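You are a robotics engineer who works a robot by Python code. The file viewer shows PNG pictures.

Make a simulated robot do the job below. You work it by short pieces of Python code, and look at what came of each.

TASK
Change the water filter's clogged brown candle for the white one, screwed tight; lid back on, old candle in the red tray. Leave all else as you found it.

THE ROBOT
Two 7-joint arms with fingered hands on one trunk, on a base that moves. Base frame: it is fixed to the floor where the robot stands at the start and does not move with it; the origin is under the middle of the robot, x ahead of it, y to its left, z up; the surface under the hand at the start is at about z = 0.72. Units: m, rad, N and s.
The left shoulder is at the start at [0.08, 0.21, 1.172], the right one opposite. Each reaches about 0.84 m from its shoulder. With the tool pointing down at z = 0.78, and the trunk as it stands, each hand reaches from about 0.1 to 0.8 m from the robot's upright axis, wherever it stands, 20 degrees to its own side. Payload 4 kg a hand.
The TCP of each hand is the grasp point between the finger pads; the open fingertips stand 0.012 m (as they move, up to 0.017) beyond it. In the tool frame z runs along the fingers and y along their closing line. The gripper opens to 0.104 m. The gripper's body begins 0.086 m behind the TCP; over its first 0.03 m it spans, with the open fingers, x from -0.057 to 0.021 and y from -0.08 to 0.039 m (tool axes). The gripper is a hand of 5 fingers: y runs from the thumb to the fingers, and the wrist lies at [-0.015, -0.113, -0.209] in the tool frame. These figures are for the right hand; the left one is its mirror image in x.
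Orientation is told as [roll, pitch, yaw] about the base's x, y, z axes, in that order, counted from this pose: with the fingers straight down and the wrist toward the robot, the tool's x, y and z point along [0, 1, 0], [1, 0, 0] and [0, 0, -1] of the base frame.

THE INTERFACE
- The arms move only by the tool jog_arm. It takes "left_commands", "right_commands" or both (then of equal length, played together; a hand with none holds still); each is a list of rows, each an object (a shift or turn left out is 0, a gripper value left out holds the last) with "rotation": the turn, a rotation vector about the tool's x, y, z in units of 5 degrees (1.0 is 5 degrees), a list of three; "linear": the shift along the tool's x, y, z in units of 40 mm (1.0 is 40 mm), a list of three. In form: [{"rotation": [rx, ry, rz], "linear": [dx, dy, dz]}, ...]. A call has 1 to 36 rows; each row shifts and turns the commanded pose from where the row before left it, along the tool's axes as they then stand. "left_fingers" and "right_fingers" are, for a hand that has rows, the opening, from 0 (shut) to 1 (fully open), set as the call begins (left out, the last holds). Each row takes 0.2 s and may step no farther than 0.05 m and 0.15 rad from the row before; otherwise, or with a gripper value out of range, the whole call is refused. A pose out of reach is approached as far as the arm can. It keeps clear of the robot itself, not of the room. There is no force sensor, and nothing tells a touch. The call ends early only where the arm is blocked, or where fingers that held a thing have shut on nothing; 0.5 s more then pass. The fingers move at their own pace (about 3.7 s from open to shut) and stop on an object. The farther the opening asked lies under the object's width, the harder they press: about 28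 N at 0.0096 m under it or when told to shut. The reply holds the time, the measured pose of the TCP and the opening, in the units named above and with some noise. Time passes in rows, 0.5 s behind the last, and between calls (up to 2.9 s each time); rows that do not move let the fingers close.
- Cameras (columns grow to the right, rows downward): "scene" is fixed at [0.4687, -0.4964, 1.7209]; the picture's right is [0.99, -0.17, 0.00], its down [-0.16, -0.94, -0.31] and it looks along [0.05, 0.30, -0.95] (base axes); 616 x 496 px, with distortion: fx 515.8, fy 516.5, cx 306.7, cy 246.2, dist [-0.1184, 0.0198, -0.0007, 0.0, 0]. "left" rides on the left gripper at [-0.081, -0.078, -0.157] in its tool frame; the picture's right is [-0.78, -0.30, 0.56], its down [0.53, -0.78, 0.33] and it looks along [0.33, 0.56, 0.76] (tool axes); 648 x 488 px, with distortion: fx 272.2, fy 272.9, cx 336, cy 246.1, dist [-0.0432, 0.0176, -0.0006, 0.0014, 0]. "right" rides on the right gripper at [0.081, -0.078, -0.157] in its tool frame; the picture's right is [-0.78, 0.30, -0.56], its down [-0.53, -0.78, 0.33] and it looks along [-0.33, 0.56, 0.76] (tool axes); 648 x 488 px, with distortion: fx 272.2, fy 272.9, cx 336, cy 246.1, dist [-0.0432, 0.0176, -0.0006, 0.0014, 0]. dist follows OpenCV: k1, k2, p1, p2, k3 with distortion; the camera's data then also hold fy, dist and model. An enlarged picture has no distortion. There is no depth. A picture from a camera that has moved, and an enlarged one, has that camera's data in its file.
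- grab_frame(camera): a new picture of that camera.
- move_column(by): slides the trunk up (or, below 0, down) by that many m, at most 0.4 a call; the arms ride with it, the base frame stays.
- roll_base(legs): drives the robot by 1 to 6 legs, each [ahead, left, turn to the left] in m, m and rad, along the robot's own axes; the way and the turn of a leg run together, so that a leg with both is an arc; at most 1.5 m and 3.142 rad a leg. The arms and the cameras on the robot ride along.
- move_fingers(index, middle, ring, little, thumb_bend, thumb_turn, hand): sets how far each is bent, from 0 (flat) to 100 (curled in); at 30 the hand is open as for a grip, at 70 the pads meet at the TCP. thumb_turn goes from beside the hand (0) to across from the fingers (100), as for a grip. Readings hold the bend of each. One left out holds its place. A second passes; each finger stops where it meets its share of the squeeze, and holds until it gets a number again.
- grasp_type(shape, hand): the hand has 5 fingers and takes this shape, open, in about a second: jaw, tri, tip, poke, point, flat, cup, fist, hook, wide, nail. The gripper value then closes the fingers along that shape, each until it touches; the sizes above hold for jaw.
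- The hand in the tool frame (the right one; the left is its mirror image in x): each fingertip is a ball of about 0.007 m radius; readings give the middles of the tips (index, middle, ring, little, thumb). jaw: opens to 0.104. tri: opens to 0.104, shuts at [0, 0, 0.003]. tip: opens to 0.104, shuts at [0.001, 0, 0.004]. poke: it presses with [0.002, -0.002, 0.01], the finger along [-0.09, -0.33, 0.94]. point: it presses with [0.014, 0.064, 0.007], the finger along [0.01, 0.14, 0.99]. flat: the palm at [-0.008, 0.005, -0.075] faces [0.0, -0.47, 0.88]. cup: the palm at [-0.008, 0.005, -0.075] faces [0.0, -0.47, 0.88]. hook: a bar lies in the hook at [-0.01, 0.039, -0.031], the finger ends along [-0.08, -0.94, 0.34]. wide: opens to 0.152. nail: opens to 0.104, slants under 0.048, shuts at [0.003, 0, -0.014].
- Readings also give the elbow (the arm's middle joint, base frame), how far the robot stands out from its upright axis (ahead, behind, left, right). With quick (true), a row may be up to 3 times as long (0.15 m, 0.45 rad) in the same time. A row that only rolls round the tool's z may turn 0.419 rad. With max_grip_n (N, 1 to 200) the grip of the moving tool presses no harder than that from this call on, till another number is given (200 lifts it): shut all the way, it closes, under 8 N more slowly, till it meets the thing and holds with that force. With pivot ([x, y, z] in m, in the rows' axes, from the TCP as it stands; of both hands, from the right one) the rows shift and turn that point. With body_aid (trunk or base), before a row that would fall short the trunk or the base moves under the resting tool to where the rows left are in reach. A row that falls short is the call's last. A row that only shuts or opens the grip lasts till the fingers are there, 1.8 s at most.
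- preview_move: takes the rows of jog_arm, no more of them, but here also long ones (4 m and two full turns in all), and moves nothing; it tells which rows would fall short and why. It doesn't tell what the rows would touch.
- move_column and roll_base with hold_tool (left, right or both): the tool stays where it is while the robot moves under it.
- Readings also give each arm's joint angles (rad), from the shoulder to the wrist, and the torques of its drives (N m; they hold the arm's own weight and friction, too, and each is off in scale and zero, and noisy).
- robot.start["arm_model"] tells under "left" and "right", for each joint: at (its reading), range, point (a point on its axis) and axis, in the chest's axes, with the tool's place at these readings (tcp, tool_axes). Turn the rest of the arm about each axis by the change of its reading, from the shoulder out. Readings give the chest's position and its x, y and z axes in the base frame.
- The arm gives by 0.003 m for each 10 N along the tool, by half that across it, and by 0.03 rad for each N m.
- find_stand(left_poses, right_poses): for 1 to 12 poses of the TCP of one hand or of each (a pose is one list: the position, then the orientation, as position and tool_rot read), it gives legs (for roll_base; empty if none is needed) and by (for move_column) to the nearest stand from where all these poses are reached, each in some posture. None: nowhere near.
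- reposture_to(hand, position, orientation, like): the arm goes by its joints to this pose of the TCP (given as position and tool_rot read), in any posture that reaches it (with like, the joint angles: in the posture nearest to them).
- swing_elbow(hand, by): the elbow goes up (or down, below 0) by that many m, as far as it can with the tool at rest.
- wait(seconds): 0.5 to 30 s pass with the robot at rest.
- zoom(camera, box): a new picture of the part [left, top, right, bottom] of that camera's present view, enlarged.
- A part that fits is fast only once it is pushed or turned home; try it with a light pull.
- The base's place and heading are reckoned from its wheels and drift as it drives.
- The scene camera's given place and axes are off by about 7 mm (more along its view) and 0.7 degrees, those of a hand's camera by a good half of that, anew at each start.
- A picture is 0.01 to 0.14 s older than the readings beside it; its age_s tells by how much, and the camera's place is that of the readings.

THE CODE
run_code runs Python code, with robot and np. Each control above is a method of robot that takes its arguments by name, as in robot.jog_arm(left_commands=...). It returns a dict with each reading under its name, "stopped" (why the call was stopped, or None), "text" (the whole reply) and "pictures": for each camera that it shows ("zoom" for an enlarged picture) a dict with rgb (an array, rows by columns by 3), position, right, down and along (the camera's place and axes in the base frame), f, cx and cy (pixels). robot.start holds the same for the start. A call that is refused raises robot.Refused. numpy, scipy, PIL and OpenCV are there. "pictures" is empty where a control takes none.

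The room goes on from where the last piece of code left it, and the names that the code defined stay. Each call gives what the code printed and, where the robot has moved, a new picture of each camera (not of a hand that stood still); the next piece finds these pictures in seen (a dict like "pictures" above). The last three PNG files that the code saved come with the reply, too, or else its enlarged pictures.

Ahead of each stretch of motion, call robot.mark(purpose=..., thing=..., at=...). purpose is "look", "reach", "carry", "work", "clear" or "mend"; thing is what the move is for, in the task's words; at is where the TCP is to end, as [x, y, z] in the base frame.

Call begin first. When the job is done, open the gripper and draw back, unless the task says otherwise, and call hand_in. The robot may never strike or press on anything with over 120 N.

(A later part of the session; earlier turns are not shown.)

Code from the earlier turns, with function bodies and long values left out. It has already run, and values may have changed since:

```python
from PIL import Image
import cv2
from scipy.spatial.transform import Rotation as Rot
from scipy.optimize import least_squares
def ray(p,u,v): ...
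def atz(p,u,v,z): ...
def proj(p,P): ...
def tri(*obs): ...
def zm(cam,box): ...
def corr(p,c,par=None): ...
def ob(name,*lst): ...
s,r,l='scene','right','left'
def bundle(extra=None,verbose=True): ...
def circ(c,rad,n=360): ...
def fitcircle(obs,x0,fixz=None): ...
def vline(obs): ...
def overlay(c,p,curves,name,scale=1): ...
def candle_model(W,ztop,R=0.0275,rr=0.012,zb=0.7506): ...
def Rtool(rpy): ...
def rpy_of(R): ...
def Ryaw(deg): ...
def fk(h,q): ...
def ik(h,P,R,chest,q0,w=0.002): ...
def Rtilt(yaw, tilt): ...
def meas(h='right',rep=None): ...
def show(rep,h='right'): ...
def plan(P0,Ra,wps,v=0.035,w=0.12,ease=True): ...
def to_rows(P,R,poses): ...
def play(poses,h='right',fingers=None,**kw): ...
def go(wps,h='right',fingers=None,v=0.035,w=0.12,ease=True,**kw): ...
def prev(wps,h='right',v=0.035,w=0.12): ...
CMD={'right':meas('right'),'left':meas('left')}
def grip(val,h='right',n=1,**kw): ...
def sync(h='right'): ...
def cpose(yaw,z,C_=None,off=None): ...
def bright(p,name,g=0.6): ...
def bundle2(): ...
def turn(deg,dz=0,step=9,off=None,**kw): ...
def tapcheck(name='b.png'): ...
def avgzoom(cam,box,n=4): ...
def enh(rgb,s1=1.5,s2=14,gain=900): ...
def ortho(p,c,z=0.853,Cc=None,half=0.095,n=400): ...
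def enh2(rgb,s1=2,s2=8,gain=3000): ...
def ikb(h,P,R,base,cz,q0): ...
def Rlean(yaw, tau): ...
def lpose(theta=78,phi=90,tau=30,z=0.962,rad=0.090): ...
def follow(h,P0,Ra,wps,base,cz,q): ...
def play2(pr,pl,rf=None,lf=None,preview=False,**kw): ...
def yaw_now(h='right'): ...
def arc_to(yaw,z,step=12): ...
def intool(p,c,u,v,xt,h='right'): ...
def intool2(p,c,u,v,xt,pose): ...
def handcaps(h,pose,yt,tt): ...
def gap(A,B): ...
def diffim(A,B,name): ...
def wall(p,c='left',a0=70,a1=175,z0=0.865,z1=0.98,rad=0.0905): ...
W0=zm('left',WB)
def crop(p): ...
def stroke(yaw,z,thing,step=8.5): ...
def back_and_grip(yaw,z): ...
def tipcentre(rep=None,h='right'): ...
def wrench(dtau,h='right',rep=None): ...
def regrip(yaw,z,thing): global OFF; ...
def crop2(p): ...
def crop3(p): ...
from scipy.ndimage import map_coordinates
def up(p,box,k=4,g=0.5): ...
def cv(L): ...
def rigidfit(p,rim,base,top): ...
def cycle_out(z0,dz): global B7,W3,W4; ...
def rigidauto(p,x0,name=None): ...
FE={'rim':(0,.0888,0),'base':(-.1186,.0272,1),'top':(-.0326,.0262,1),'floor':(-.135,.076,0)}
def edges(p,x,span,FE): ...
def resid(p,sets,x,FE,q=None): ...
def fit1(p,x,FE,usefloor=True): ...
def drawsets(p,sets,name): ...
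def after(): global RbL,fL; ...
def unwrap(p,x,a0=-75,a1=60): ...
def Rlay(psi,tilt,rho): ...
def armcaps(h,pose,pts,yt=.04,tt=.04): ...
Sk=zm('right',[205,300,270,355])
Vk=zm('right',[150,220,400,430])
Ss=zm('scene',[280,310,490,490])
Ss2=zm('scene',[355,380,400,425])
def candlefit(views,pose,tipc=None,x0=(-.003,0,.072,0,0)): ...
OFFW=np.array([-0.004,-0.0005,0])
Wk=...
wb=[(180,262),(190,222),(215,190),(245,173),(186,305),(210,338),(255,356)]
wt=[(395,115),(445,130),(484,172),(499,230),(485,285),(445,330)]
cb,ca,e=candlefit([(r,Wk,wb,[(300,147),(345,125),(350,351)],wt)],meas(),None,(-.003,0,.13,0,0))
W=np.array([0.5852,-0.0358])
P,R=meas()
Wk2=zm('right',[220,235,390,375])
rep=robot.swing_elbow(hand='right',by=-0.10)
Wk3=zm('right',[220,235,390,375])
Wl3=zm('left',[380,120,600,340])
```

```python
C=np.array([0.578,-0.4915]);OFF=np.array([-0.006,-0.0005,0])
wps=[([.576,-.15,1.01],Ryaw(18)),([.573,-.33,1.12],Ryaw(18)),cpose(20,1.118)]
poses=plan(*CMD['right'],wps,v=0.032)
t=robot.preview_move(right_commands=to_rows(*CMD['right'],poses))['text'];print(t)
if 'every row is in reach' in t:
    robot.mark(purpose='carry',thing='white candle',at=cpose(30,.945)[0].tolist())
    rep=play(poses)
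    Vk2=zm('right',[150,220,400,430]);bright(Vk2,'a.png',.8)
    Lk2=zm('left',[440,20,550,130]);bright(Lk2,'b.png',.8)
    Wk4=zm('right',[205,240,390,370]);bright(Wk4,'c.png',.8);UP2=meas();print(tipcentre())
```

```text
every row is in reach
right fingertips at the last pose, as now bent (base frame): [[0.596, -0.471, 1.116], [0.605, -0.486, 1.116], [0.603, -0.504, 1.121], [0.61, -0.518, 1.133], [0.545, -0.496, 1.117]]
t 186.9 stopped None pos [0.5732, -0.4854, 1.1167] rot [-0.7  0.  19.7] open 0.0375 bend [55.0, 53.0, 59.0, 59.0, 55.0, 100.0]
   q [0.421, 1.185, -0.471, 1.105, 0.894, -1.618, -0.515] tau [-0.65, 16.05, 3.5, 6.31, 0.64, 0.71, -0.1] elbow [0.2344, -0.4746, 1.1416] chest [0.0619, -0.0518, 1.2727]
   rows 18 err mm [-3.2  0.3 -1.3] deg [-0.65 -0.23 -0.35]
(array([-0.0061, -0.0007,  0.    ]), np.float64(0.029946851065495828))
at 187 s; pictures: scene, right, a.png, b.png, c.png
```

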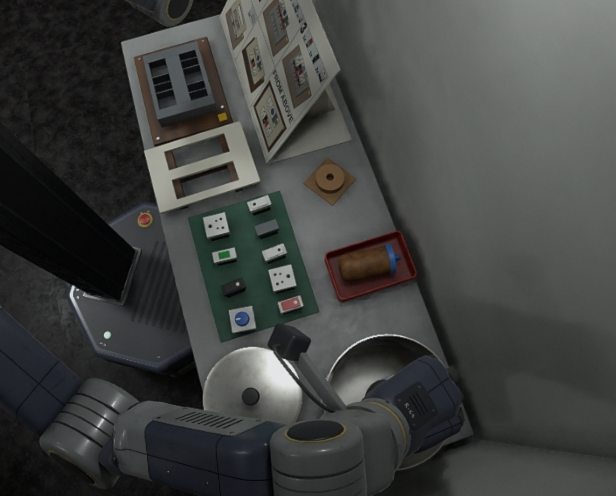

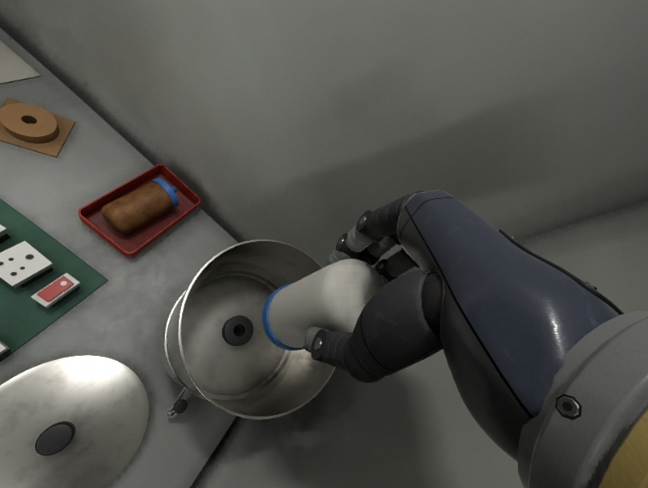

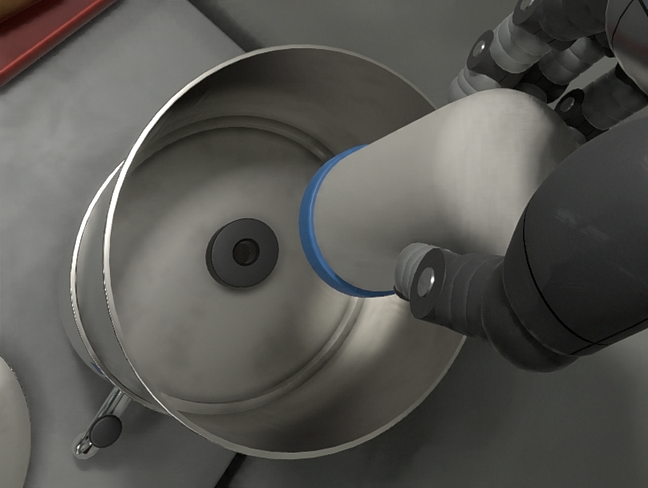

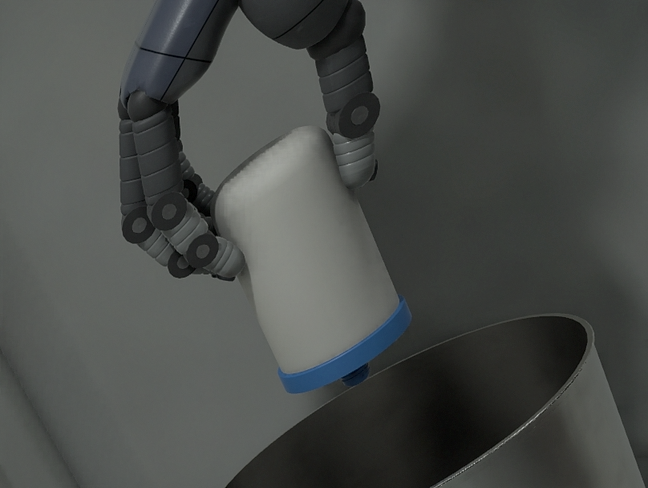

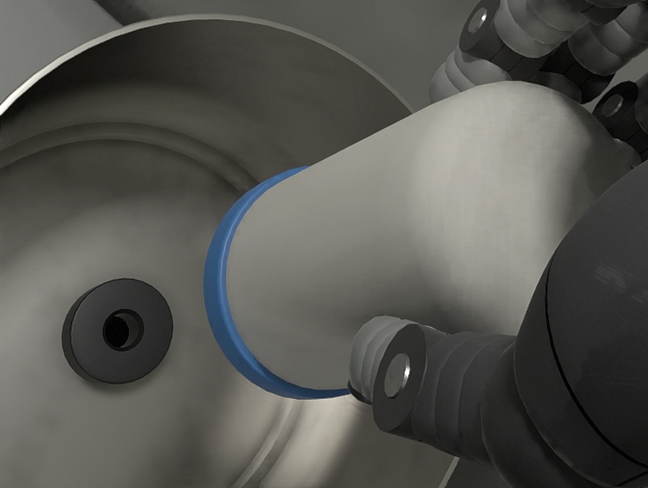

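```python
wb4=[(226,285),(235,240),(262,198),(300,172),(235,330),(265,368),(315,388)]
P,R=UP2
cb,ca,e=candlefit([(r,Wk4,wb4,[(350,146),(420,112)],[(520,81),(560,92),(598,122)])],UP2,tipcentre()[0]);print(cb,ca,e)
for zt in (0.067,0.069,0.071):
    c_=fitcircle([(r,Wk4,wb4)],[.575,-.49,P[2]-zt,.027],P[2]-zt)[0];print(c_,R.T@(c_[:3]-P))
for z in (0.858,0.862): print('hole',atz(corr(Wk4,r),123.5,330,z),atz(corr(Sk,r),333,239.5,z),atz(corr(Ss2,s),316,245,z))
print(tri((corr(Wk4,r),123.5,330),(corr(Sk,r),333,239.5)))
print('rim',fitcircle([(r,Vk2,[(103,250),(300,44),(310,459),(125,160),(190,82),(390,66),(120,345),(180,423),(430,392)])],[.578,-.49,.99,.091],.9905))
print('rim',fitcircle([(r,Vk,[(94,240),(295,34),(305,448),(115,152),(180,72),(385,55),(112,335),(170,410),(425,383)])],[.578,-.49,.99,.091],.9905))
print('rim scene',fitcircle([(s,Ss,[(136,243),(305,65),(493,248),(320,437)])],[.578,-.49,.99,.091],.99))
```

```text
[-0.0058 -0.0015  0.0663] [0.0013 0.0089 1.    ] 3.1734752209074815
[ 0.574  -0.4921  1.0497  0.0271] [-0.0058 -0.0015  0.0671]
[ 0.5749 -0.4927  1.0477  0.0273] [-0.0066 -0.0008  0.0691]
[ 0.5759 -0.4932  1.0457  0.0276] [-0.0074 -0.0001  0.0711]
hole [ 0.5792 -0.4931  0.858 ] [ 0.5788 -0.4918  0.858 ] [ 0.5793 -0.4914  0.858 ]
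hole [ 0.5782 -0.4925  0.862 ] [ 0.5783 -0.4908  0.862 ] [ 0.5788 -0.4914  0.862 ]
(array([ 0.5797, -0.4931,  0.8546]), [0.0005922068299059342, 0.0005922068299060246])
rim (array([ 0.5786, -0.4928,  0.9905,  0.0913]), np.float64(0.0006619415402877027))
rim (array([ 0.5786, -0.4914,  0.9905,  0.0911]), np.float64(0.0009259663800171708))
rim scene (array([ 0.5784, -0.4919,  0.99  ,  0.0912]), np.float64(9.408134553462455e-05))
at 187 s; pictures: none, as the robot has not moved
```

```python
C=np.array([0.5785,-0.4922]);OFF=np.array([-0.006,-0.001,0]);sync()
rep=go([cpose(23,1.07),cpose(30,0.964)],v=0.02)
Rc0=zm('right',[180,140,480,488]);bright(Rc0,'a.png',.6)
Wk5=zm('right',[205,240,390,370]);diffim(Wk4,Wk5,'b.png')
def rimfit(p,x0):
    x=np.array([*x0,0,0,0.])
    for span in (6,4,2.5):
        S_={'rim':edges(p,x,span,FE)['rim']}
        so=least_squares(lambda y:resid(p,S_,np.array([*y,0.003,-0.007,0]),FE),x[:3],x_scale=.01,loss='cauchy');x[:3]=so.x
    return x[:3],np.sqrt(np.median(so.fun**2))
P,R=meas();print(rimfit(Rc0,[.578,-.492,.991]),'stem',P+R@[-0.006,-0.001,0.094]);TW=np.array(rep['right_joint torques'])
```

```text
t 189.2 stopped None pos [0.5776, -0.4862, 0.9667] rot [ 0.2 -0.4 29.9] open 0.0367 bend [55.0, 53.0, 59.0, 59.0, 55.0, 100.0]
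   q [0.417, 0.977, -0.51, 0.911, 0.942, -1.391, -0.901] tau [-0.58, 15.87, 3.33, 7.29, 0.95, 0.39, -0.12] elbow [0.2161, -0.4535, 1.0899] chest [0.0618, -0.0518, 1.2726]
   rows 9 err mm [1.2 0.3 2.7] deg [ 0.35 -0.26 -0.15]
(array([ 0.5765, -0.493 ,  0.9888]), np.float64(0.12799896504239)) stem [ 0.5801 -0.4913  0.8727]
at 189 s; pictures: scene, right, a.png, b.png
```

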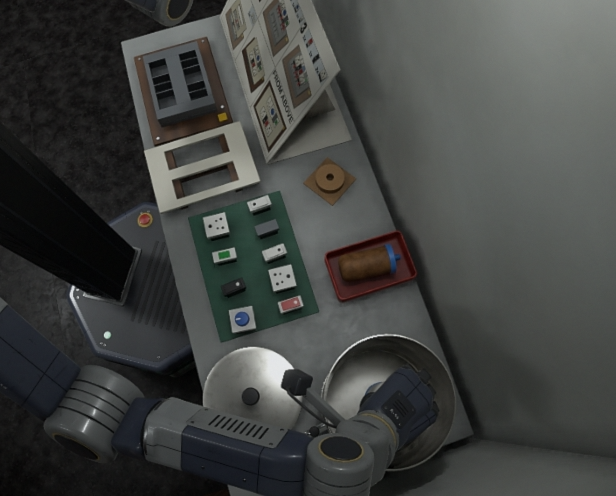

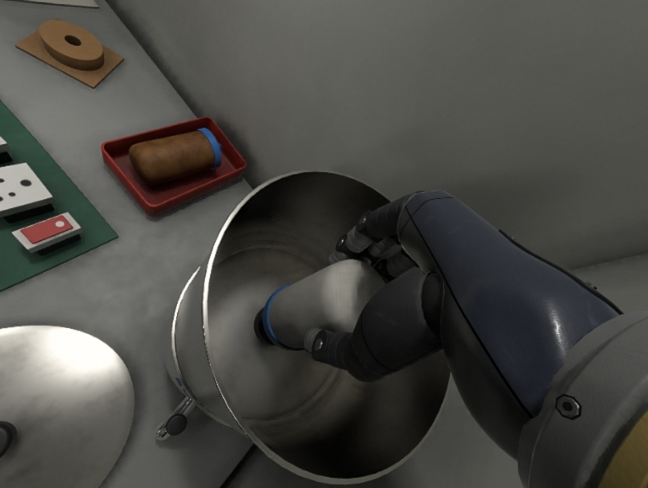

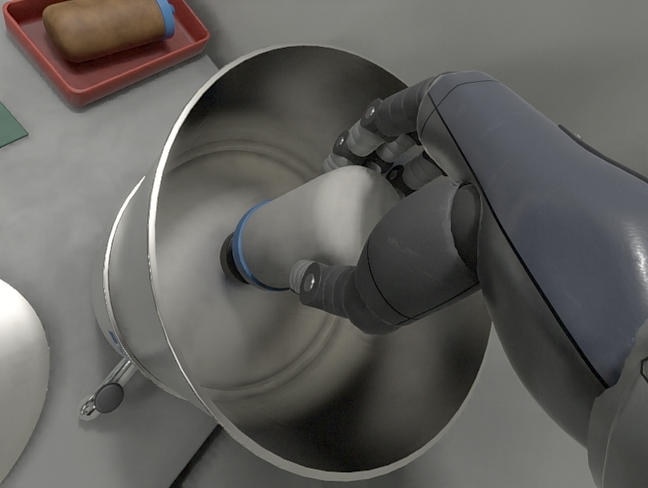

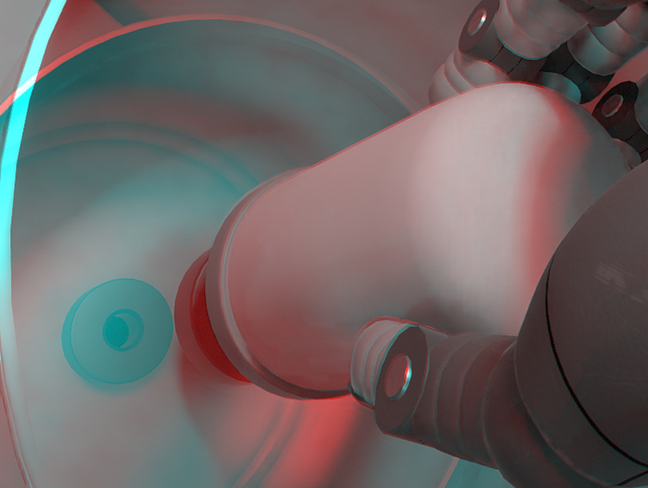

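```python
bright(Wk5,'a.png',.5)
for z in (0.848,0.851,0.854):
    a=fitcircle([(r,Sk,[(177,258),(187,205),(215,163),(187,308),(225,353),(275,374)])],[.578,-.49,z,.021],z)[0]
    pts=np.array([atz(corr(Wk5,r),*p,z)[:2] for p in [(175,315),(185,275),(207,252),(183,350),(210,375),(245,382)]])
    so=least_squares(lambda c:np.linalg.norm(pts-c,axis=1)-a[3],[.578,-.49]);print(a,so.x,np.abs(so.fun).max())
```

```text
[ 0.5787 -0.4904  0.848   0.0206] [ 0.5758 -0.4922] 0.0004834090301932478
[ 0.5783 -0.4897  0.851   0.0204] [ 0.5747 -0.4918] 0.0005281286564493629
[ 0.5779 -0.489   0.854   0.0203] [ 0.5736 -0.4914] 0.0005722898180232465
at 189 s; pictures: a.png
```

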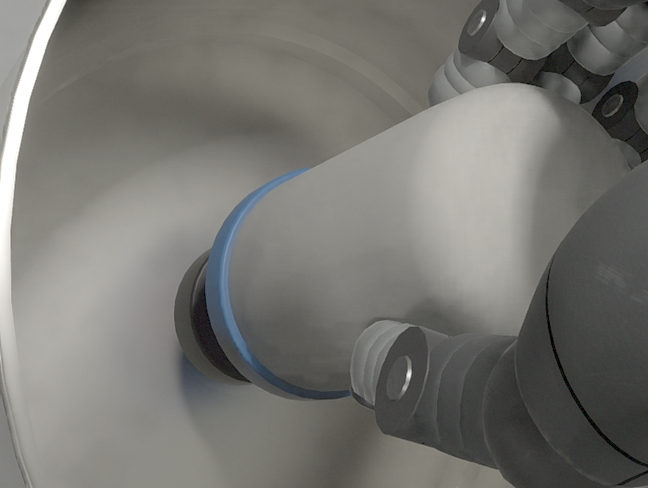

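```python
sync();P,R=CMD['right'];d=np.array([-0.003,-0.0012,0])
robot.mark(purpose='carry',thing='white candle',at=[P[0]-.003,P[1]-.001,.945])
rep=play([(P+d*a+[0,0,-z],R) for a,z in ((.5,.002),(1,.005),(1,.008),(1,.011),(1,.014),(1,.017),(1,.019))])
print(wrench(np.array(rep['right_joint torques'])-TW))
Rc1=zm('right',[180,140,480,488]);Wk6=zm('right',[205,240,390,370]);diffim(Wk5,Wk6,'a.png')
P,R=meas();print(rimfit(Rc1,[.577,-.493,.99]),'stem',P+R@[-0.006,-0.001,0.094])
```

```text
t 191.0 stopped None pos [0.5749, -0.4876, 0.9486] rot [ 0.2 -0.4 29.9] open 0.0364 bend [55.0, 53.0, 59.0, 59.0, 55.0, 100.0]
   q [0.422, 0.948, -0.51, 0.897, 0.939, -1.363, -0.934] tau [-0.38, 15.69, 3.04, 7.2, 0.93, 0.4, -0.18] elbow [0.2088, -0.4509, 1.0818] chest [0.0619, -0.0517, 1.2726]
   rows 7 err mm [ 0.3 -0.2  0.9] deg [0. 0. 0.]
(array([-0.45,  0.12, -0.62, -0.03, -0.16, -0.  ]), array([2.03, 1.22, 0.71, 0.26, 0.44, 0.25]))
(array([ 0.576 , -0.4931,  0.9905]), np.float64(0.10425460160354777)) stem [ 0.5774 -0.4927  0.8546]
at 191 s; pictures: scene, right, a.png
```

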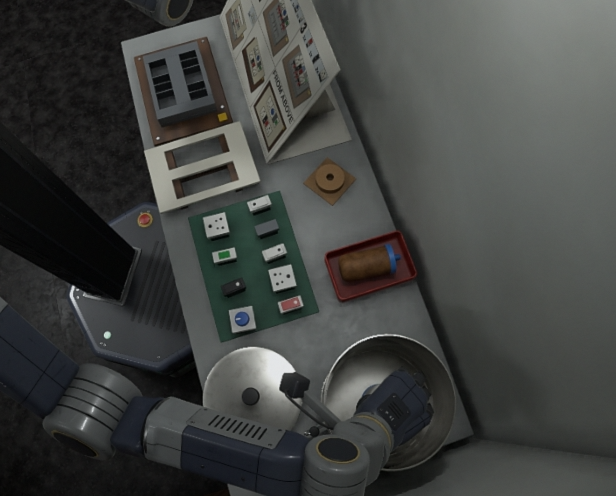

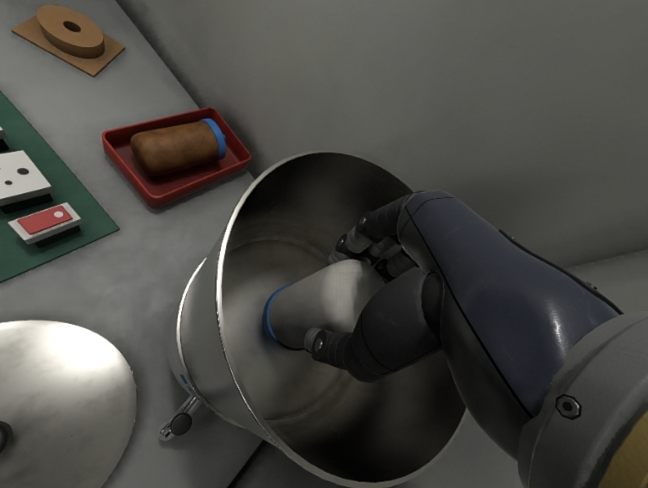

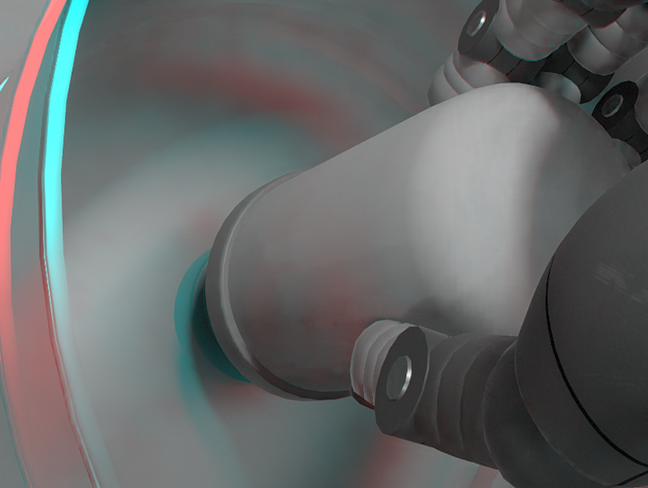

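```python
P,R=CMD['right']
rep=play([(P+[0,0,-z],R) for z in (.002,.004,.0055)])
print(wrench(np.array(rep['right_joint torques'])-TW))
Rc2=zm('right',[180,140,480,488]);Wk7=zm('right',[205,240,390,370]);diffim(Wk6,Wk7,'a.png')
P,R=meas();print(rimfit(Rc2,[.577,-.493,.99]),'stem',P+R@[-0.006,-0.001,0.094])
```

```text
t 191.9 stopped None pos [0.5746, -0.4875, 0.9463] rot [ 0.1 -0.4 29.9] open 0.0364 bend [55.0, 53.0, 59.0, 59.0, 55.0, 100.0]
   q [0.419, 0.944, -0.51, 0.888, 0.937, -1.354, -0.939] tau [-0.96, 13.33, 2.3, 5.27, 0.44, 0.19, -0.2] elbow [0.2068, -0.4506, 1.0817] chest [0.0624, -0.0497, 1.2726]
   rows 3 err mm [ 0.  -0.1  4.1] deg [-0.1  -0.06 -0.  ]
(array([ 3.33, -1.35, -6.03,  0.31,  0.51,  0.34]), array([2.04, 1.23, 0.71, 0.26, 0.44, 0.25]))
(array([ 0.5741, -0.4927,  0.9902]), np.float64(0.11514359057787639)) stem [ 0.5772 -0.4928  0.8523]
at 192 s; pictures: scene, a.png
```

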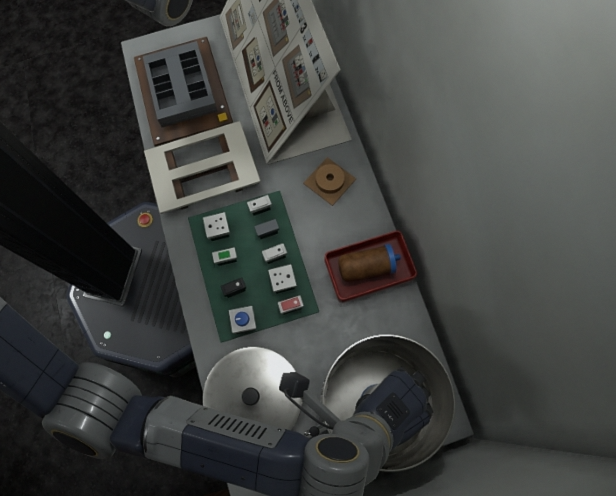

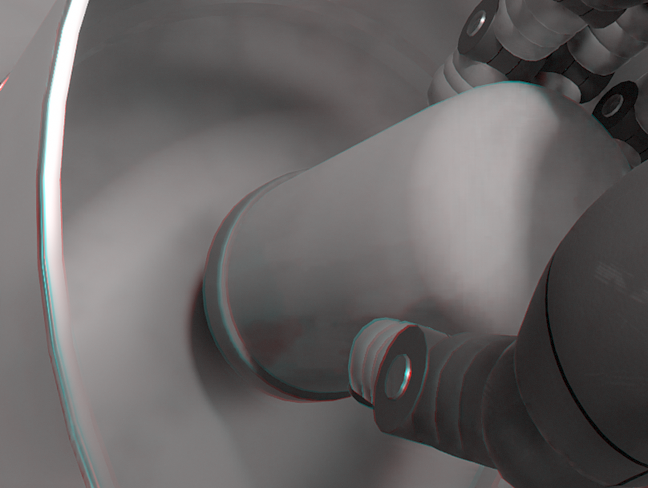

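```python
import inspect
def edges(p,x,span,FE):
    q=corr(p,r);img=(np.asarray(p['rgb'],float)/255)**.5
    gray=cv2.GaussianBlur(img.mean(2),(0,0),.7);rb=cv2.GaussianBlur(img[...,0]-img[...,2],(0,0),.7)
    camdir=np.degrees(np.arctan2(*(q['position']-x[:3])[[1,0]]));Rm=Rot.from_rotvec([x[3],x[4],0]).as_matrix();sets={}
    for nm,angs,ch,sg in (('rim',list(range(-92,-2,3))+list(range(30,100,3)),gray,1),('base',range(-65,45,5),rb,-1),('top',range(-125,-95,3),gray,-1),('floor',[-100,-90],gray,1)):
        h,rad_,mv=FE[nm];h=h+mv*x[5]
        a=np.radians(camdir+np.array(list(angs)))
        f=lambda a,rr:proj(q,(np.stack([np.cos(a),np.sin(a),0*a],1)*rr+[0,0,h])@Rm.T+x[:3])
        A=f(a,rad_);T=f(a+.01,rad_)-A;N=np.stack([-T[:,1],T[:,0]],1);N*=np.sign((N*(f(a,rad_+.001)-A)).sum(1))[:,None];N/=np.linalg.norm(N,axis=1)[:,None]
        sp=span*(2 if nm=='rim' else 1);t=np.arange(-sp,sp+.01,.1);pts=[]
        for a_,n_ in zip(A,N):
            L=a_+t[:,None]*n_
            if L.min()<1 or L[:,1].max()>486: continue
            pts.append(L[(sg*np.gradient(map_coordinates(ch,[L[:,1],L[:,0]],order=3,prefilter=False))).argmax()])
        sets[nm]=np.array(pts)
    return sets
LW=[450,80,610,240]
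def walltex(p,Cc,c='left',a0=35,a1=165):
    A,Z=np.meshgrid(np.radians(np.arange(a0,a1,0.5)),np.arange(.975,.865,-0.0008))
    P=np.stack([Cc[0]+.0905*np.cos(A),Cc[1]+.0905*np.sin(A),Z],-1)
    uv=proj(corr(p,c),P.reshape(-1,3)).reshape(*A.shape,2).astype(np.float32)
    g=np.log(cv2.remap(np.asarray(p['rgb'],np.float32),uv[...,0],uv[...,1],cv2.INTER_LINEAR).mean(2)+3)
    g=cv2.GaussianBlur(g,(0,0),1.3);g=g-cv2.GaussianBlur(g,(0,0),sigmaX=.1,sigmaY=5);return np.clip(g,-.025,.025)
def showtex(L,name): Image.fromarray(cv2.resize((128+np.vstack(L)*5000).clip(0,255).astype(np.uint8),None,fx=2.5,fy=2)).save(name)
LW0=zm('left',LW)
P,R=CMD['right'];C=(P+R@OFF)[:2];print(C,P)
robot.mark(purpose='work',thing='white candle',at=cpose(-95,P[2])[0].tolist())
rep=play(arc_to(-95,P[2]+0.0003,step=8))
LW1=zm('left',LW);Rc3=zm('right',[180,140,480,488]);bright(Rc3,'b.png')
showtex([walltex(W0,[.5705,-.4915]),walltex(LW0,[.577,-.492]),walltex(LW1,[.577,-.492])],'a.png');bright(LW1,'c.png')
```

```text
[ 0.5767 -0.4931] [ 0.5746 -0.4874  0.9422]
t 195.6 stopped None pos [0.5819, -0.4941, 0.9449] rot [ -0.3  -0.3 -94.9] open 0.0363 bend [55.0, 53.0, 59.0, 59.0, 55.0, 100.0]
   q [-0.023, 1.004, -0.445, 0.759, -0.281, -1.695, 1.51] tau [-0.67, 13.75, 1.2, 5.37, -0.44, -1.33, -0.26] elbow [0.2781, -0.3704, 1.0943] chest [0.0625, -0.0502, 1.2723]
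   rows 17 err mm [-0.7  0.5  2.4] deg [-0.32  0.32  0.12]
at 196 s; pictures: scene, right, b.png, a.png, c.png
```

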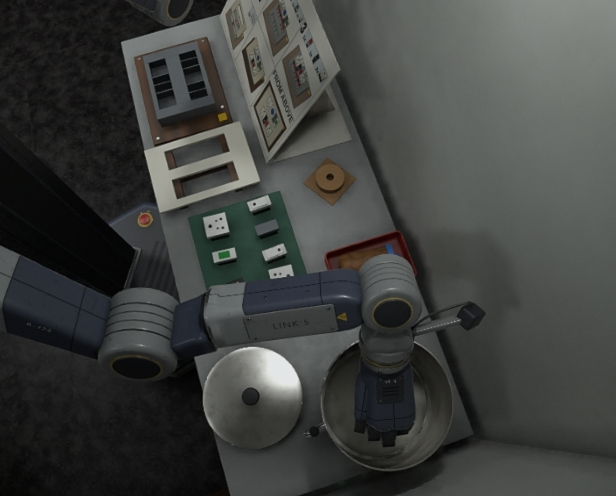

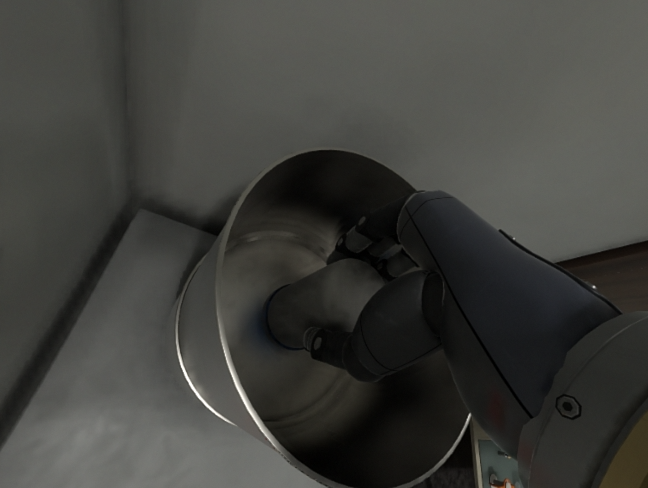

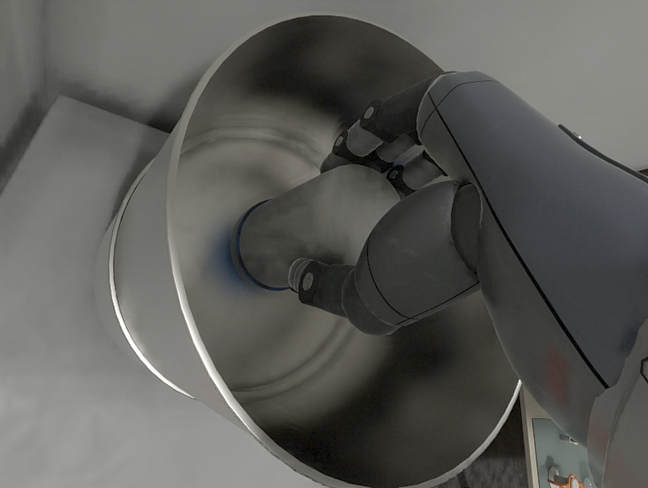

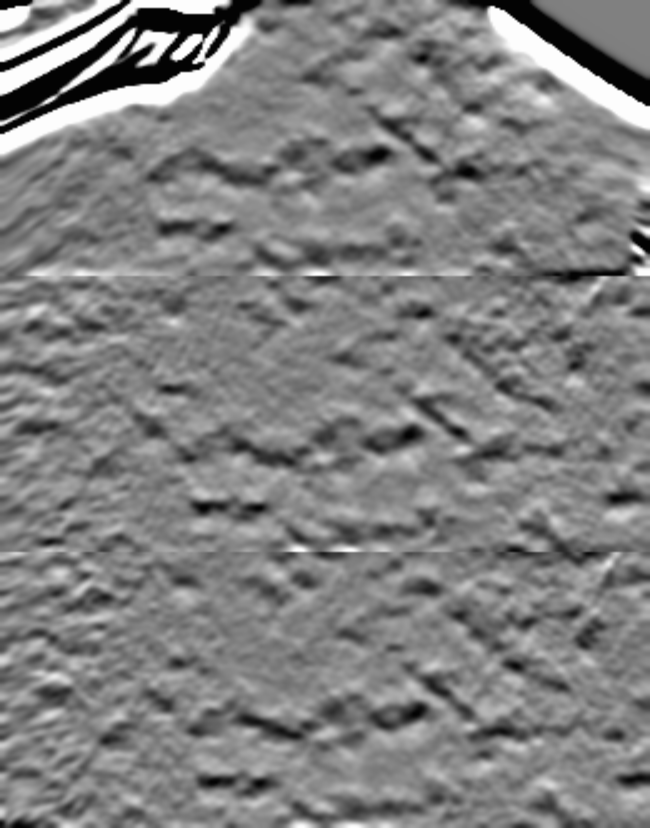

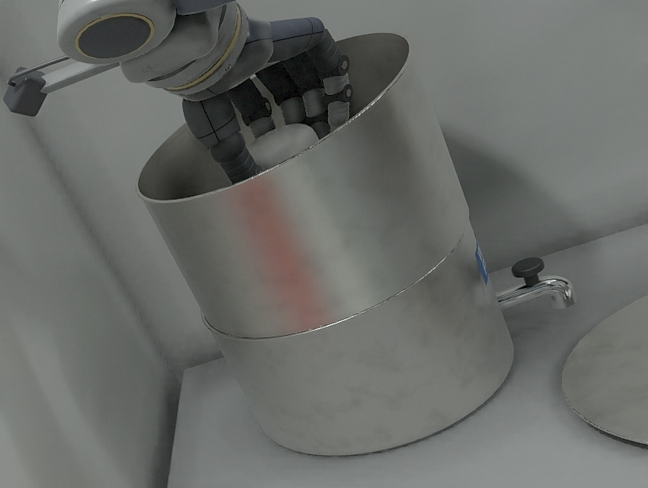

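```python
REF=walltex(LW0,[.577,-.492])
def vessel_angle(p=None,Cc=(.577,-.492)):
    T=walltex(p or zm('left',LW),Cc);best=[]
    for sft in range(-150,151):
        A=REF[8:-8,max(0,-sft):260-max(0,sft)];B=T[8:-8,max(0,sft):260-max(0,-sft)]
        best.append((np.corrcoef(A.ravel(),B.ravel())[0,1],sft*.5))
    b=max(best);return b[1],round(b[0],2)
def rise(hs=(.006,.003)):
    global RbL
    RbL=zm('right',[180,140,480,488]);fs=[fit1(RbL,[x_,-.4925,0.9905,0,-.005,h],FE,False) for x_ in (C[0]-.003,C[0]) for h in hs];f=min(fs,key=lambda f:f[2]);print('fit',f[0],round(f[2],2));return f
C=np.array([0.5765,-0.493]);OFF0=np.array([-0.005,-0.001,0])
def cycle_in(z0,yaw1=-97,dz=-0.003):
    regrip(30,z0,'white candle');f=rise()
    robot.mark(purpose='work',thing='white candle',at=cpose(yaw1,z0+dz)[0].tolist())
    rep=play(arc_to(yaw1,z0+dz,step=8.5));print('vessel angle',vessel_angle())
print(vessel_angle(LW1))
cycle_in(0.9445);bright(RbL,'a.png')
```

```text
(1.5, np.float64(0.65))
t 197.4 stopped None pos [0.5802, -0.4947, 0.9434] rot [ -0.5  -0.2 -94.5] open 0.073 bend [42.0, 42.0, 42.0, 43.0, 41.0, 99.0]
   q [-0.023, 1.005, -0.445, 0.754, -0.279, -1.691, 1.504] tau [-0.33, 15.81, 0.79, 6.1, -0.64, -0.19, -0.14] elbow [0.2795, -0.3665, 1.095] chest [0.0627, -0.0508, 1.2728]
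   tips [[0.005, 0.0442, 0.0034], [-0.0111, 0.0439, 0.0041], [-0.0267, 0.0431, 0.0], [-0.0418, 0.0438, -0.0137], [-0.0002, -0.0456, 0.0031]]
t 201.0 stopped None pos [0.5757, -0.4891, 0.9445] rot [ 0.3  0.2 30.4] open 0.073 bend [42.0, 42.0, 42.0, 43.0, 41.0, 99.0]
   q [0.415, 0.953, -0.508, 0.874, 0.934, -1.361, -0.948] tau [-0.62, 14.62, 2.55, 6.35, 0.78, 0.12, -0.09] elbow [0.2107, -0.4509, 1.0878] chest [0.0625, -0.0513, 1.2728]
   rows 16 err mm [ 0.8 -0.9  0. ] deg [0.16 0.29 0.42]
t 202.9 stopped None pos [0.5736, -0.4887, 0.9452] rot [ 0.3  0.2 30.3] open 0.04 bend [54.0, 53.0, 58.0, 46.0, 55.0, 100.0]
   q [0.417, 0.951, -0.51, 0.88, 0.934, -1.363, -0.944] tau [-1.04, 15.76, 2.78, 6.69, 0.95, 0.64, -0.12] elbow [0.2098, -0.448, 1.0812] chest [0.0615, -0.052, 1.2731]
   tips [[0.0055, 0.0281, 0.0042], [-0.0117, 0.0292, 0.0038], [-0.0266, 0.0228, 0.0004], [-0.0418, 0.0396, -0.0111], [0.0016, -0.0301, 0.003]]
centre in tool [-0.0049 -0.0004  0.    ] 0.030365284140235843 world [ 0.5757 -0.4931  0.9452]
fit [ 0.5734 -0.4928  0.99    0.0041 -0.0045  0.0052] 0.12
t 206.6 stopped None pos [0.5801, -0.4939, 0.9433] rot [ -0.2  -0.1 -96.9] open 0.0392 bend [55.0, 53.0, 60.0, 46.0, 55.0, 100.0]
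   q [-0.03, 1.016, -0.435, 0.731, -0.281, -1.703, 1.539] tau [-0.27, 13.42, 1.0, 5.33, -0.57, -0.88, -0.19] elbow [0.2836, -0.3691, 1.0973] chest [0.0631, -0.0501, 1.2727]
   rows 16 err mm [-1.2  0.1  1.8] deg [-0.03  0.23  0.11]
vessel angle (1.5, np.float64(0.65))
at 207 s; pictures: scene, right, a.png
```

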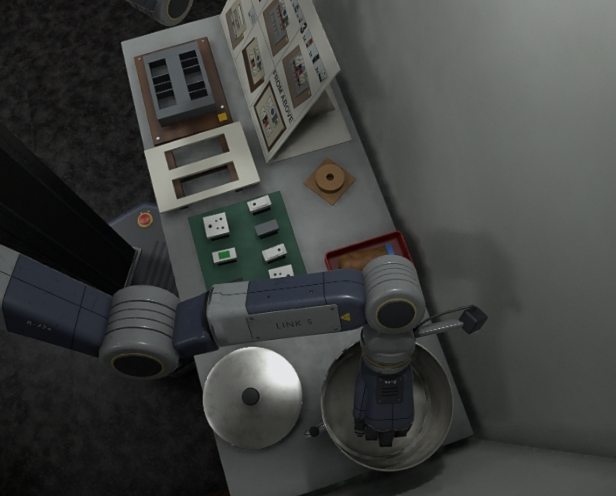

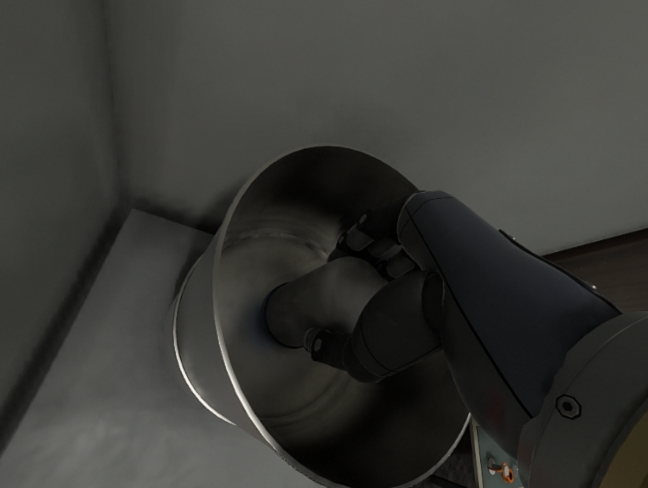

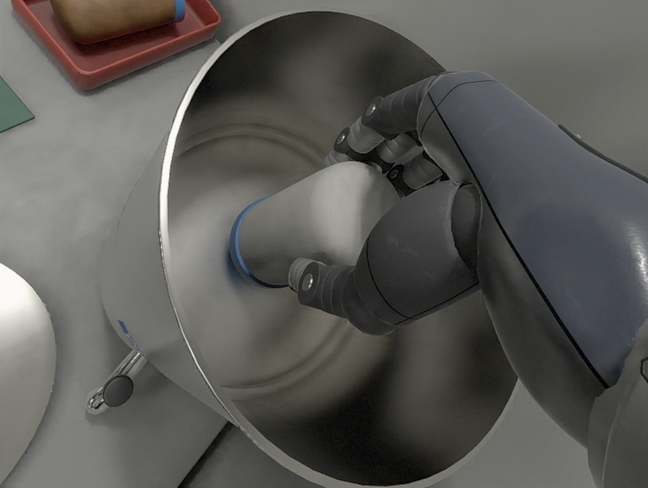

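```python
cycle_in(0.9435)
if abs(vessel_angle()[0]-1.5)<4: cycle_in(0.9427)
bright(RbL,'a.png')
```

```text
t 208.1 stopped None pos [0.5811, -0.4949, 0.9424] rot [ -0.2  -0.1 -96.9] open 0.0727 bend [42.0, 42.0, 42.0, 40.0, 42.0, 99.0]
   q [-0.03, 1.014, -0.436, 0.731, -0.283, -1.702, 1.539] tau [-0.56, 15.97, 0.73, 6.2, -0.68, -0.29, -0.14] elbow [0.281, -0.3649, 1.101] chest [0.0627, -0.0502, 1.2727]
   tips [[0.0075, 0.0426, 0.0035], [-0.0111, 0.0428, 0.0041], [-0.0269, 0.0435, 0.0014], [-0.0425, 0.0471, -0.0149], [0.0002, -0.0446, 0.0027]]
t 211.8 stopped None pos [0.5732, -0.4878, 0.9422] rot [ 0.2  0.  30.4] open 0.0728 bend [42.0, 42.0, 42.0, 42.0, 42.0, 99.0]
   q [0.428, 0.953, -0.536, 0.881, 0.955, -1.349, -0.942] tau [-0.96, 15.02, 2.85, 6.47, 0.81, 0.13, -0.13] elbow [0.207, -0.4541, 1.0831] chest [0.0621, -0.0507, 1.2728]
   rows 16 err mm [-1.7  0.4 -1.3] deg [0.15 0.09 0.37]
t 213.7 stopped None pos [0.5728, -0.4882, 0.9423] rot [ 0.2  0.  30.4] open 0.0391 bend [54.0, 53.0, 58.0, 59.0, 55.0, 100.0]
   q [0.428, 0.953, -0.536, 0.88, 0.955, -1.351, -0.944] tau [-1.37, 15.74, 2.9, 6.5, 0.87, 0.7, -0.16] elbow [0.2087, -0.4527, 1.0844] chest [0.0617, -0.0507, 1.2728]
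   tips [[0.0066, 0.0277, 0.0038], [-0.0111, 0.0297, 0.0035], [-0.0268, 0.0235, 0.0011], [-0.0435, 0.0237, -0.0123], [-0.0004, -0.0306, 0.003]]
centre in tool [-0.0054 -0.0004  0.    ] 0.030602789607975703 world [ 0.5752 -0.4931  0.9423]
fit [ 0.5744 -0.4931  0.9912  0.0033 -0.0069  0.0045] 0.13
t 217.4 stopped None pos [0.581, -0.4939, 0.9424] rot [ -0.2  -0.3 -97.1] open 0.0375 bend [54.0, 53.0, 59.0, 59.0, 55.0, 100.0]
   q [-0.04, 1.021, -0.429, 0.714, -0.29, -1.696, 1.545] tau [-1.73, 14.32, 1.05, 5.48, -0.18, -0.07, -0.05] elbow [0.2814, -0.364, 1.1018] chest [0.0619, -0.0502, 1.2733]
   rows 16 err mm [-0.9  0.2  1.9] deg [-0.31  0.27 -0.06]
vessel angle (0.5, np.float64(0.72))
t 218.5 stopped None pos [0.5815, -0.4925, 0.9418] rot [ -0.5  -0.2 -96.8] open 0.0727 bend [42.0, 41.0, 42.0, 42.0, 43.0, 99.0]
   q [-0.04, 1.019, -0.429, 0.712, -0.29, -1.695, 1.543] tau [-0.46, 15.14, 0.83, 6.25, -0.63, -0.28, -0.17] elbow [0.2838, -0.3622, 1.1017] chest [0.0625, -0.0502, 1.2733]
   tips [[0.006, 0.0427, 0.0038], [-0.0115, 0.0441, 0.0031], [-0.0282, 0.042, 0.0016], [-0.0423, 0.0455, -0.0127], [-0.0007, -0.045, 0.0031]]
t 222.1 stopped None pos [0.5741, -0.4876, 0.9408] rot [ 0.3  0.3 30.5] open 0.0735 bend [42.0, 41.0, 42.0, 42.0, 42.0, 99.0]
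   q [0.424, 0.951, -0.536, 0.878, 0.949, -1.353, -0.942] tau [-0.66, 14.74, 2.58, 6.59, 0.73, 0.18, -0.11] elbow [0.2093, -0.4513, 1.0834] chest [0.0619, -0.0509, 1.2736]
   rows 16 err mm [-0.8  0.6 -1.9] deg [0.12 0.47 0.48]
t 224.0 stopped None pos [0.5733, -0.4882, 0.9413] rot [ 0.3  0.5 30.3] open 0.0392 bend [54.0, 52.0, 58.0, 59.0, 55.0, 100.0]
   q [0.426, 0.949, -0.536, 0.878, 0.949, -1.353, -0.941] tau [-1.43, 15.65, 2.87, 6.21, 0.91, 0.68, -0.16] elbow [0.2089, -0.4507, 1.0848] chest [0.0606, -0.0503, 1.2725]
   tips [[0.0054, 0.0284, 0.0038], [-0.012, 0.0301, 0.0036], [-0.0285, 0.0227, -0.0005], [-0.0422, 0.024, -0.0118], [0.0005, -0.0287, 0.0029]]
centre in tool [-0.006   0.0006  0.    ] 0.030041451241226296 world [ 0.5769 -0.4931  0.9413]
fit [ 0.5736 -0.4921  0.9898  0.0012 -0.0067  0.0037] 0.12
t 227.6 stopped None pos [0.5816, -0.4933, 0.9413] rot [ -0.2  -0.3 -97. ] open 0.0375 bend [54.0, 52.0, 58.0, 59.0, 55.0, 100.0]
   q [-0.03, 1.023, -0.457, 0.714, -0.264, -1.696, 1.553] tau [-1.67, 13.14, 1.04, 5.46, -0.1, -0.92, -0.19] elbow [0.2819, -0.3668, 1.102] chest [0.0619, -0.0495, 1.2736]
   rows 16 err mm [-0.9 -0.2  1.6] deg [-0.26  0.26 -0.  ]
vessel angle (0.0, np.float64(0.69))
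at 228 s; pictures: scene, a.png
```

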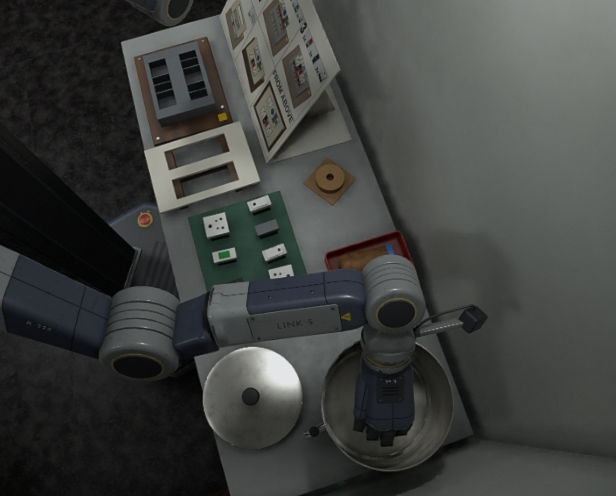

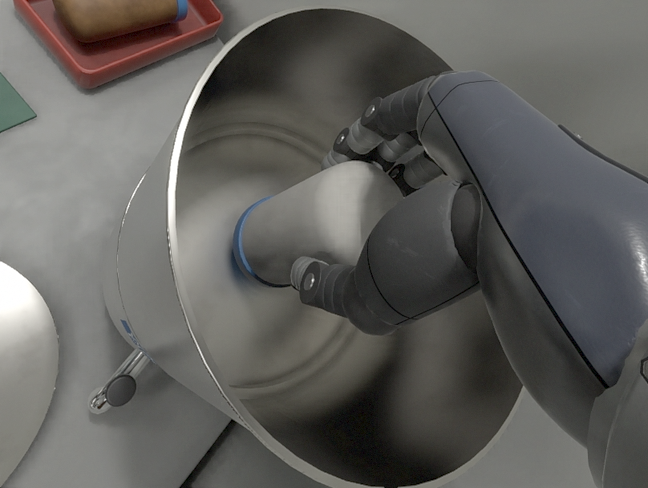

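```python
for z0 in (0.942,0.9412,0.9405):
    if abs(vessel_angle()[0])<5: cycle_in(z0)
bright(RbL,'a.png')
```

```text
t 228.9 stopped None pos [0.5821, -0.492, 0.9406] rot [ -0.6  -0.2 -96.8] open 0.0741 bend [41.0, 42.0, 42.0, 42.0, 42.0, 99.0]
   q [-0.03, 1.021, -0.459, 0.712, -0.262, -1.696, 1.552] tau [-0.58, 15.97, 0.75, 6.03, -0.63, -0.27, -0.13] elbow [0.2826, -0.3678, 1.0999] chest [0.0619, -0.0493, 1.2735]
   tips [[0.0063, 0.043, 0.0036], [-0.0113, 0.0436, 0.004], [-0.0281, 0.0436, 0.0002], [-0.0432, 0.045, -0.0135], [-0.0001, -0.045, 0.0034]]
t 232.6 stopped None pos [0.5743, -0.4881, 0.9419] rot [ 0.3  0.1 30.7] open 0.0738 bend [41.0, 42.0, 42.0, 42.0, 42.0, 99.0]
   q [0.422, 0.955, -0.531, 0.873, 0.955, -1.353, -0.949] tau [-1.29, 15.31, 2.74, 6.29, 0.84, 0.12, -0.2] elbow [0.2094, -0.4513, 1.0875] chest [0.0616, -0.0498, 1.2736]
   rows 16 err mm [-0.6  0.1 -0.1] deg [0.24 0.27 0.65]
t 234.5 stopped None pos [0.5732, -0.4883, 0.9432] rot [ 0.5  0.1 30.4] open 0.0391 bend [55.0, 53.0, 58.0, 59.0, 55.0, 100.0]
   q [0.424, 0.953, -0.531, 0.874, 0.953, -1.354, -0.948] tau [-1.24, 15.53, 2.79, 6.46, 0.99, 0.67, -0.15] elbow [0.2102, -0.4494, 1.0869] chest [0.0607, -0.0513, 1.2721]
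   tips [[0.0061, 0.0263, 0.0036], [-0.0114, 0.0298, 0.0044], [-0.0278, 0.0222, 0.0013], [-0.0437, 0.0238, -0.0119], [0.0003, -0.0301, 0.0034]]
centre in tool [-0.0068 -0.0007  0.    ] 0.030217276046711712 world [ 0.5761 -0.4945  0.9431]
fit [ 0.574  -0.4929  0.9913  0.0011 -0.0059  0.0031] 0.17
t 238.0 stopped None pos [0.5835, -0.4947, 0.9402] rot [  0.1  -0.2 -96.6] open 0.0373 bend [55.0, 53.0, 59.0, 59.0, 55.0, 100.0]
   q [-0.028, 1.019, -0.456, 0.717, -0.267, -1.686, 1.548] tau [-1.43, 13.07, 0.85, 5.37, -0.16, -0.14, -0.1] elbow [0.2831, -0.3685, 1.0968] chest [0.062, -0.0495, 1.2719]
   rows 16 err mm [ 0.3 -0.2  1.2] deg [-0.18 -0.04  0.4 ]
vessel angle (-1.0, np.float64(0.7))
t 239.2 stopped None pos [0.5829, -0.4944, 0.9398] rot [ -0.5  -0.2 -96.6] open 0.0729 bend [42.0, 42.0, 42.0, 43.0, 42.0, 99.0]
   q [-0.033, 1.026, -0.456, 0.702, -0.265, -1.688, 1.55] tau [-0.37, 15.6, 0.78, 6.05, -0.68, -0.23, -0.14] elbow [0.2841, -0.3694, 1.1023] chest [0.0622, -0.0496, 1.273]
   tips [[0.0063, 0.0437, 0.0031], [-0.0109, 0.0436, 0.0039], [-0.0278, 0.0443, 0.0003], [-0.0427, 0.0443, -0.0129], [-0.0004, -0.0451, 0.0033]]
t 242.8 stopped None pos [0.5735, -0.4882, 0.9404] rot [ 0.2  0.3 30.4] open 0.0731 bend [42.0, 42.0, 42.0, 43.0, 42.0, 99.0]
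   q [0.431, 0.955, -0.553, 0.874, 0.965, -1.344, -0.942] tau [-0.63, 14.96, 3.03, 6.43, 0.84, 0.12, -0.17] elbow [0.2114, -0.4483, 1.0856] chest [0.0624, -0.0507, 1.2715]
   rows 16 err mm [-1.4 -0.  -0.8] deg [0.03 0.41 0.37]
t 244.7 stopped None pos [0.5733, -0.4881, 0.9405] rot [ 0.2  0.3 30.2] open 0.0399 bend [54.0, 52.0, 57.0, 46.0, 55.0, 100.0]
   q [0.433, 0.953, -0.553, 0.876, 0.963, -1.344, -0.941] tau [-1.16, 15.64, 3.04, 6.57, 0.89, 0.64, -0.09] elbow [0.2086, -0.4522, 1.0847] chest [0.0619, -0.0507, 1.2715]
   tips [[0.0071, 0.0287, 0.0038], [-0.0105, 0.0298, 0.0042], [-0.0272, 0.024, 0.0017], [-0.0424, 0.0385, -0.011], [0.001, -0.0288, 0.0025]]
centre in tool [-0.0049  0.0007  0.    ] 0.030149275116843677 world [ 0.5764 -0.492   0.9405]
fit [ 0.5748 -0.4928  0.991   0.0015 -0.0059  0.0023] 0.13
t 248.3 stopped None pos [0.5817, -0.494, 0.9385] rot [  0.1  -0.2 -96.7] open 0.0392 bend [54.0, 52.0, 59.0, 45.0, 55.0, 100.0]
   q [-0.021, 1.016, -0.473, 0.724, -0.253, -1.693, 1.559] tau [-1.12, 12.54, 0.81, 5.29, -0.29, -1.09, -0.22] elbow [0.2814, -0.3736, 1.0981] chest [0.0629, -0.0503, 1.2731]
   rows 16 err mm [ 0.3 -1.1  0.3] deg [-0.18 -0.04  0.28]
vessel angle (0.0, np.float64(0.68))
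t 249.8 stopped None pos [0.5798, -0.4935, 0.9367] rot [ -0.2  -0.2 -96.6] open 0.0747 bend [42.0, 42.0, 42.0, 40.0, 41.0, 99.0]
   q [-0.019, 1.011, -0.475, 0.726, -0.253, -1.689, 1.557] tau [-0.5, 15.48, 0.86, 6.17, -0.68, -0.29, -0.16] elbow [0.282, -0.3712, 1.0964] chest [0.0627, -0.0504, 1.2731]
   tips [[0.0063, 0.0434, 0.0038], [-0.0112, 0.0445, 0.004], [-0.0276, 0.0443, 0.0002], [-0.0428, 0.0485, -0.0147], [-0.0002, -0.0453, 0.0024]]
t 253.4 stopped None pos [0.575, -0.4883, 0.9408] rot [ 0.1  0.3 30.2] open 0.0746 bend [42.0, 42.0, 42.0, 42.0, 41.0, 99.0]
   q [0.428, 0.955, -0.55, 0.871, 0.958, -1.337, -0.941] tau [-0.09, 14.22, 3.14, 6.62, 0.85, 0.26, -0.15] elbow [0.2106, -0.4509, 1.0854] chest [0.0642, -0.0511, 1.2729]
   rows 16 err mm [ 0.1 -0.1  0.3] deg [-0.12  0.33  0.19]
t 256.0 stopped None pos [0.5749, -0.4891, 0.9389] rot [ 0.   0.4 29.9] open 0.0369 bend [55.0, 54.0, 61.0, 60.0, 55.0, 100.0]
   q [0.429, 0.951, -0.55, 0.876, 0.955, -1.339, -0.937] tau [-1.81, 14.72, 2.69, 7.21, 1.1, 0.49, -0.07] elbow [0.2064, -0.4523, 1.0819] chest [0.0641, -0.0513, 1.2729]
   tips [[0.0067, 0.0255, 0.0041], [-0.0109, 0.0279, 0.0034], [-0.0261, 0.0203, 0.0002], [-0.0426, 0.022, -0.0126], [0.0011, -0.0312, 0.0028]]
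centre in tool [-0.0047 -0.0018  0.    ] 0.029879639352168086 world [ 0.5756 -0.4941  0.9389]
fit [ 0.5724 -0.4927  0.99    0.0017 -0.0049  0.0016] 0.13
t 259.5 stopped None pos [0.5813, -0.4948, 0.9395] rot [ -0.2   0.1 -96.8] open 0.0365 bend [55.0, 53.0, 60.0, 60.0, 55.0, 100.0]
   q [-0.016, 1.011, -0.473, 0.737, -0.25, -1.7, 1.553] tau [-1.14, 13.82, 1.02, 5.04, -0.43, -1.12, -0.23] elbow [0.2776, -0.3706, 1.0989] chest [0.062, -0.0511, 1.2716]
   rows 16 err mm [0.4 0.6 2. ] deg [0.08 0.22 0.17]
vessel angle (-0.5, np.float64(0.67))
at 260 s; pictures: scene, a.png
```

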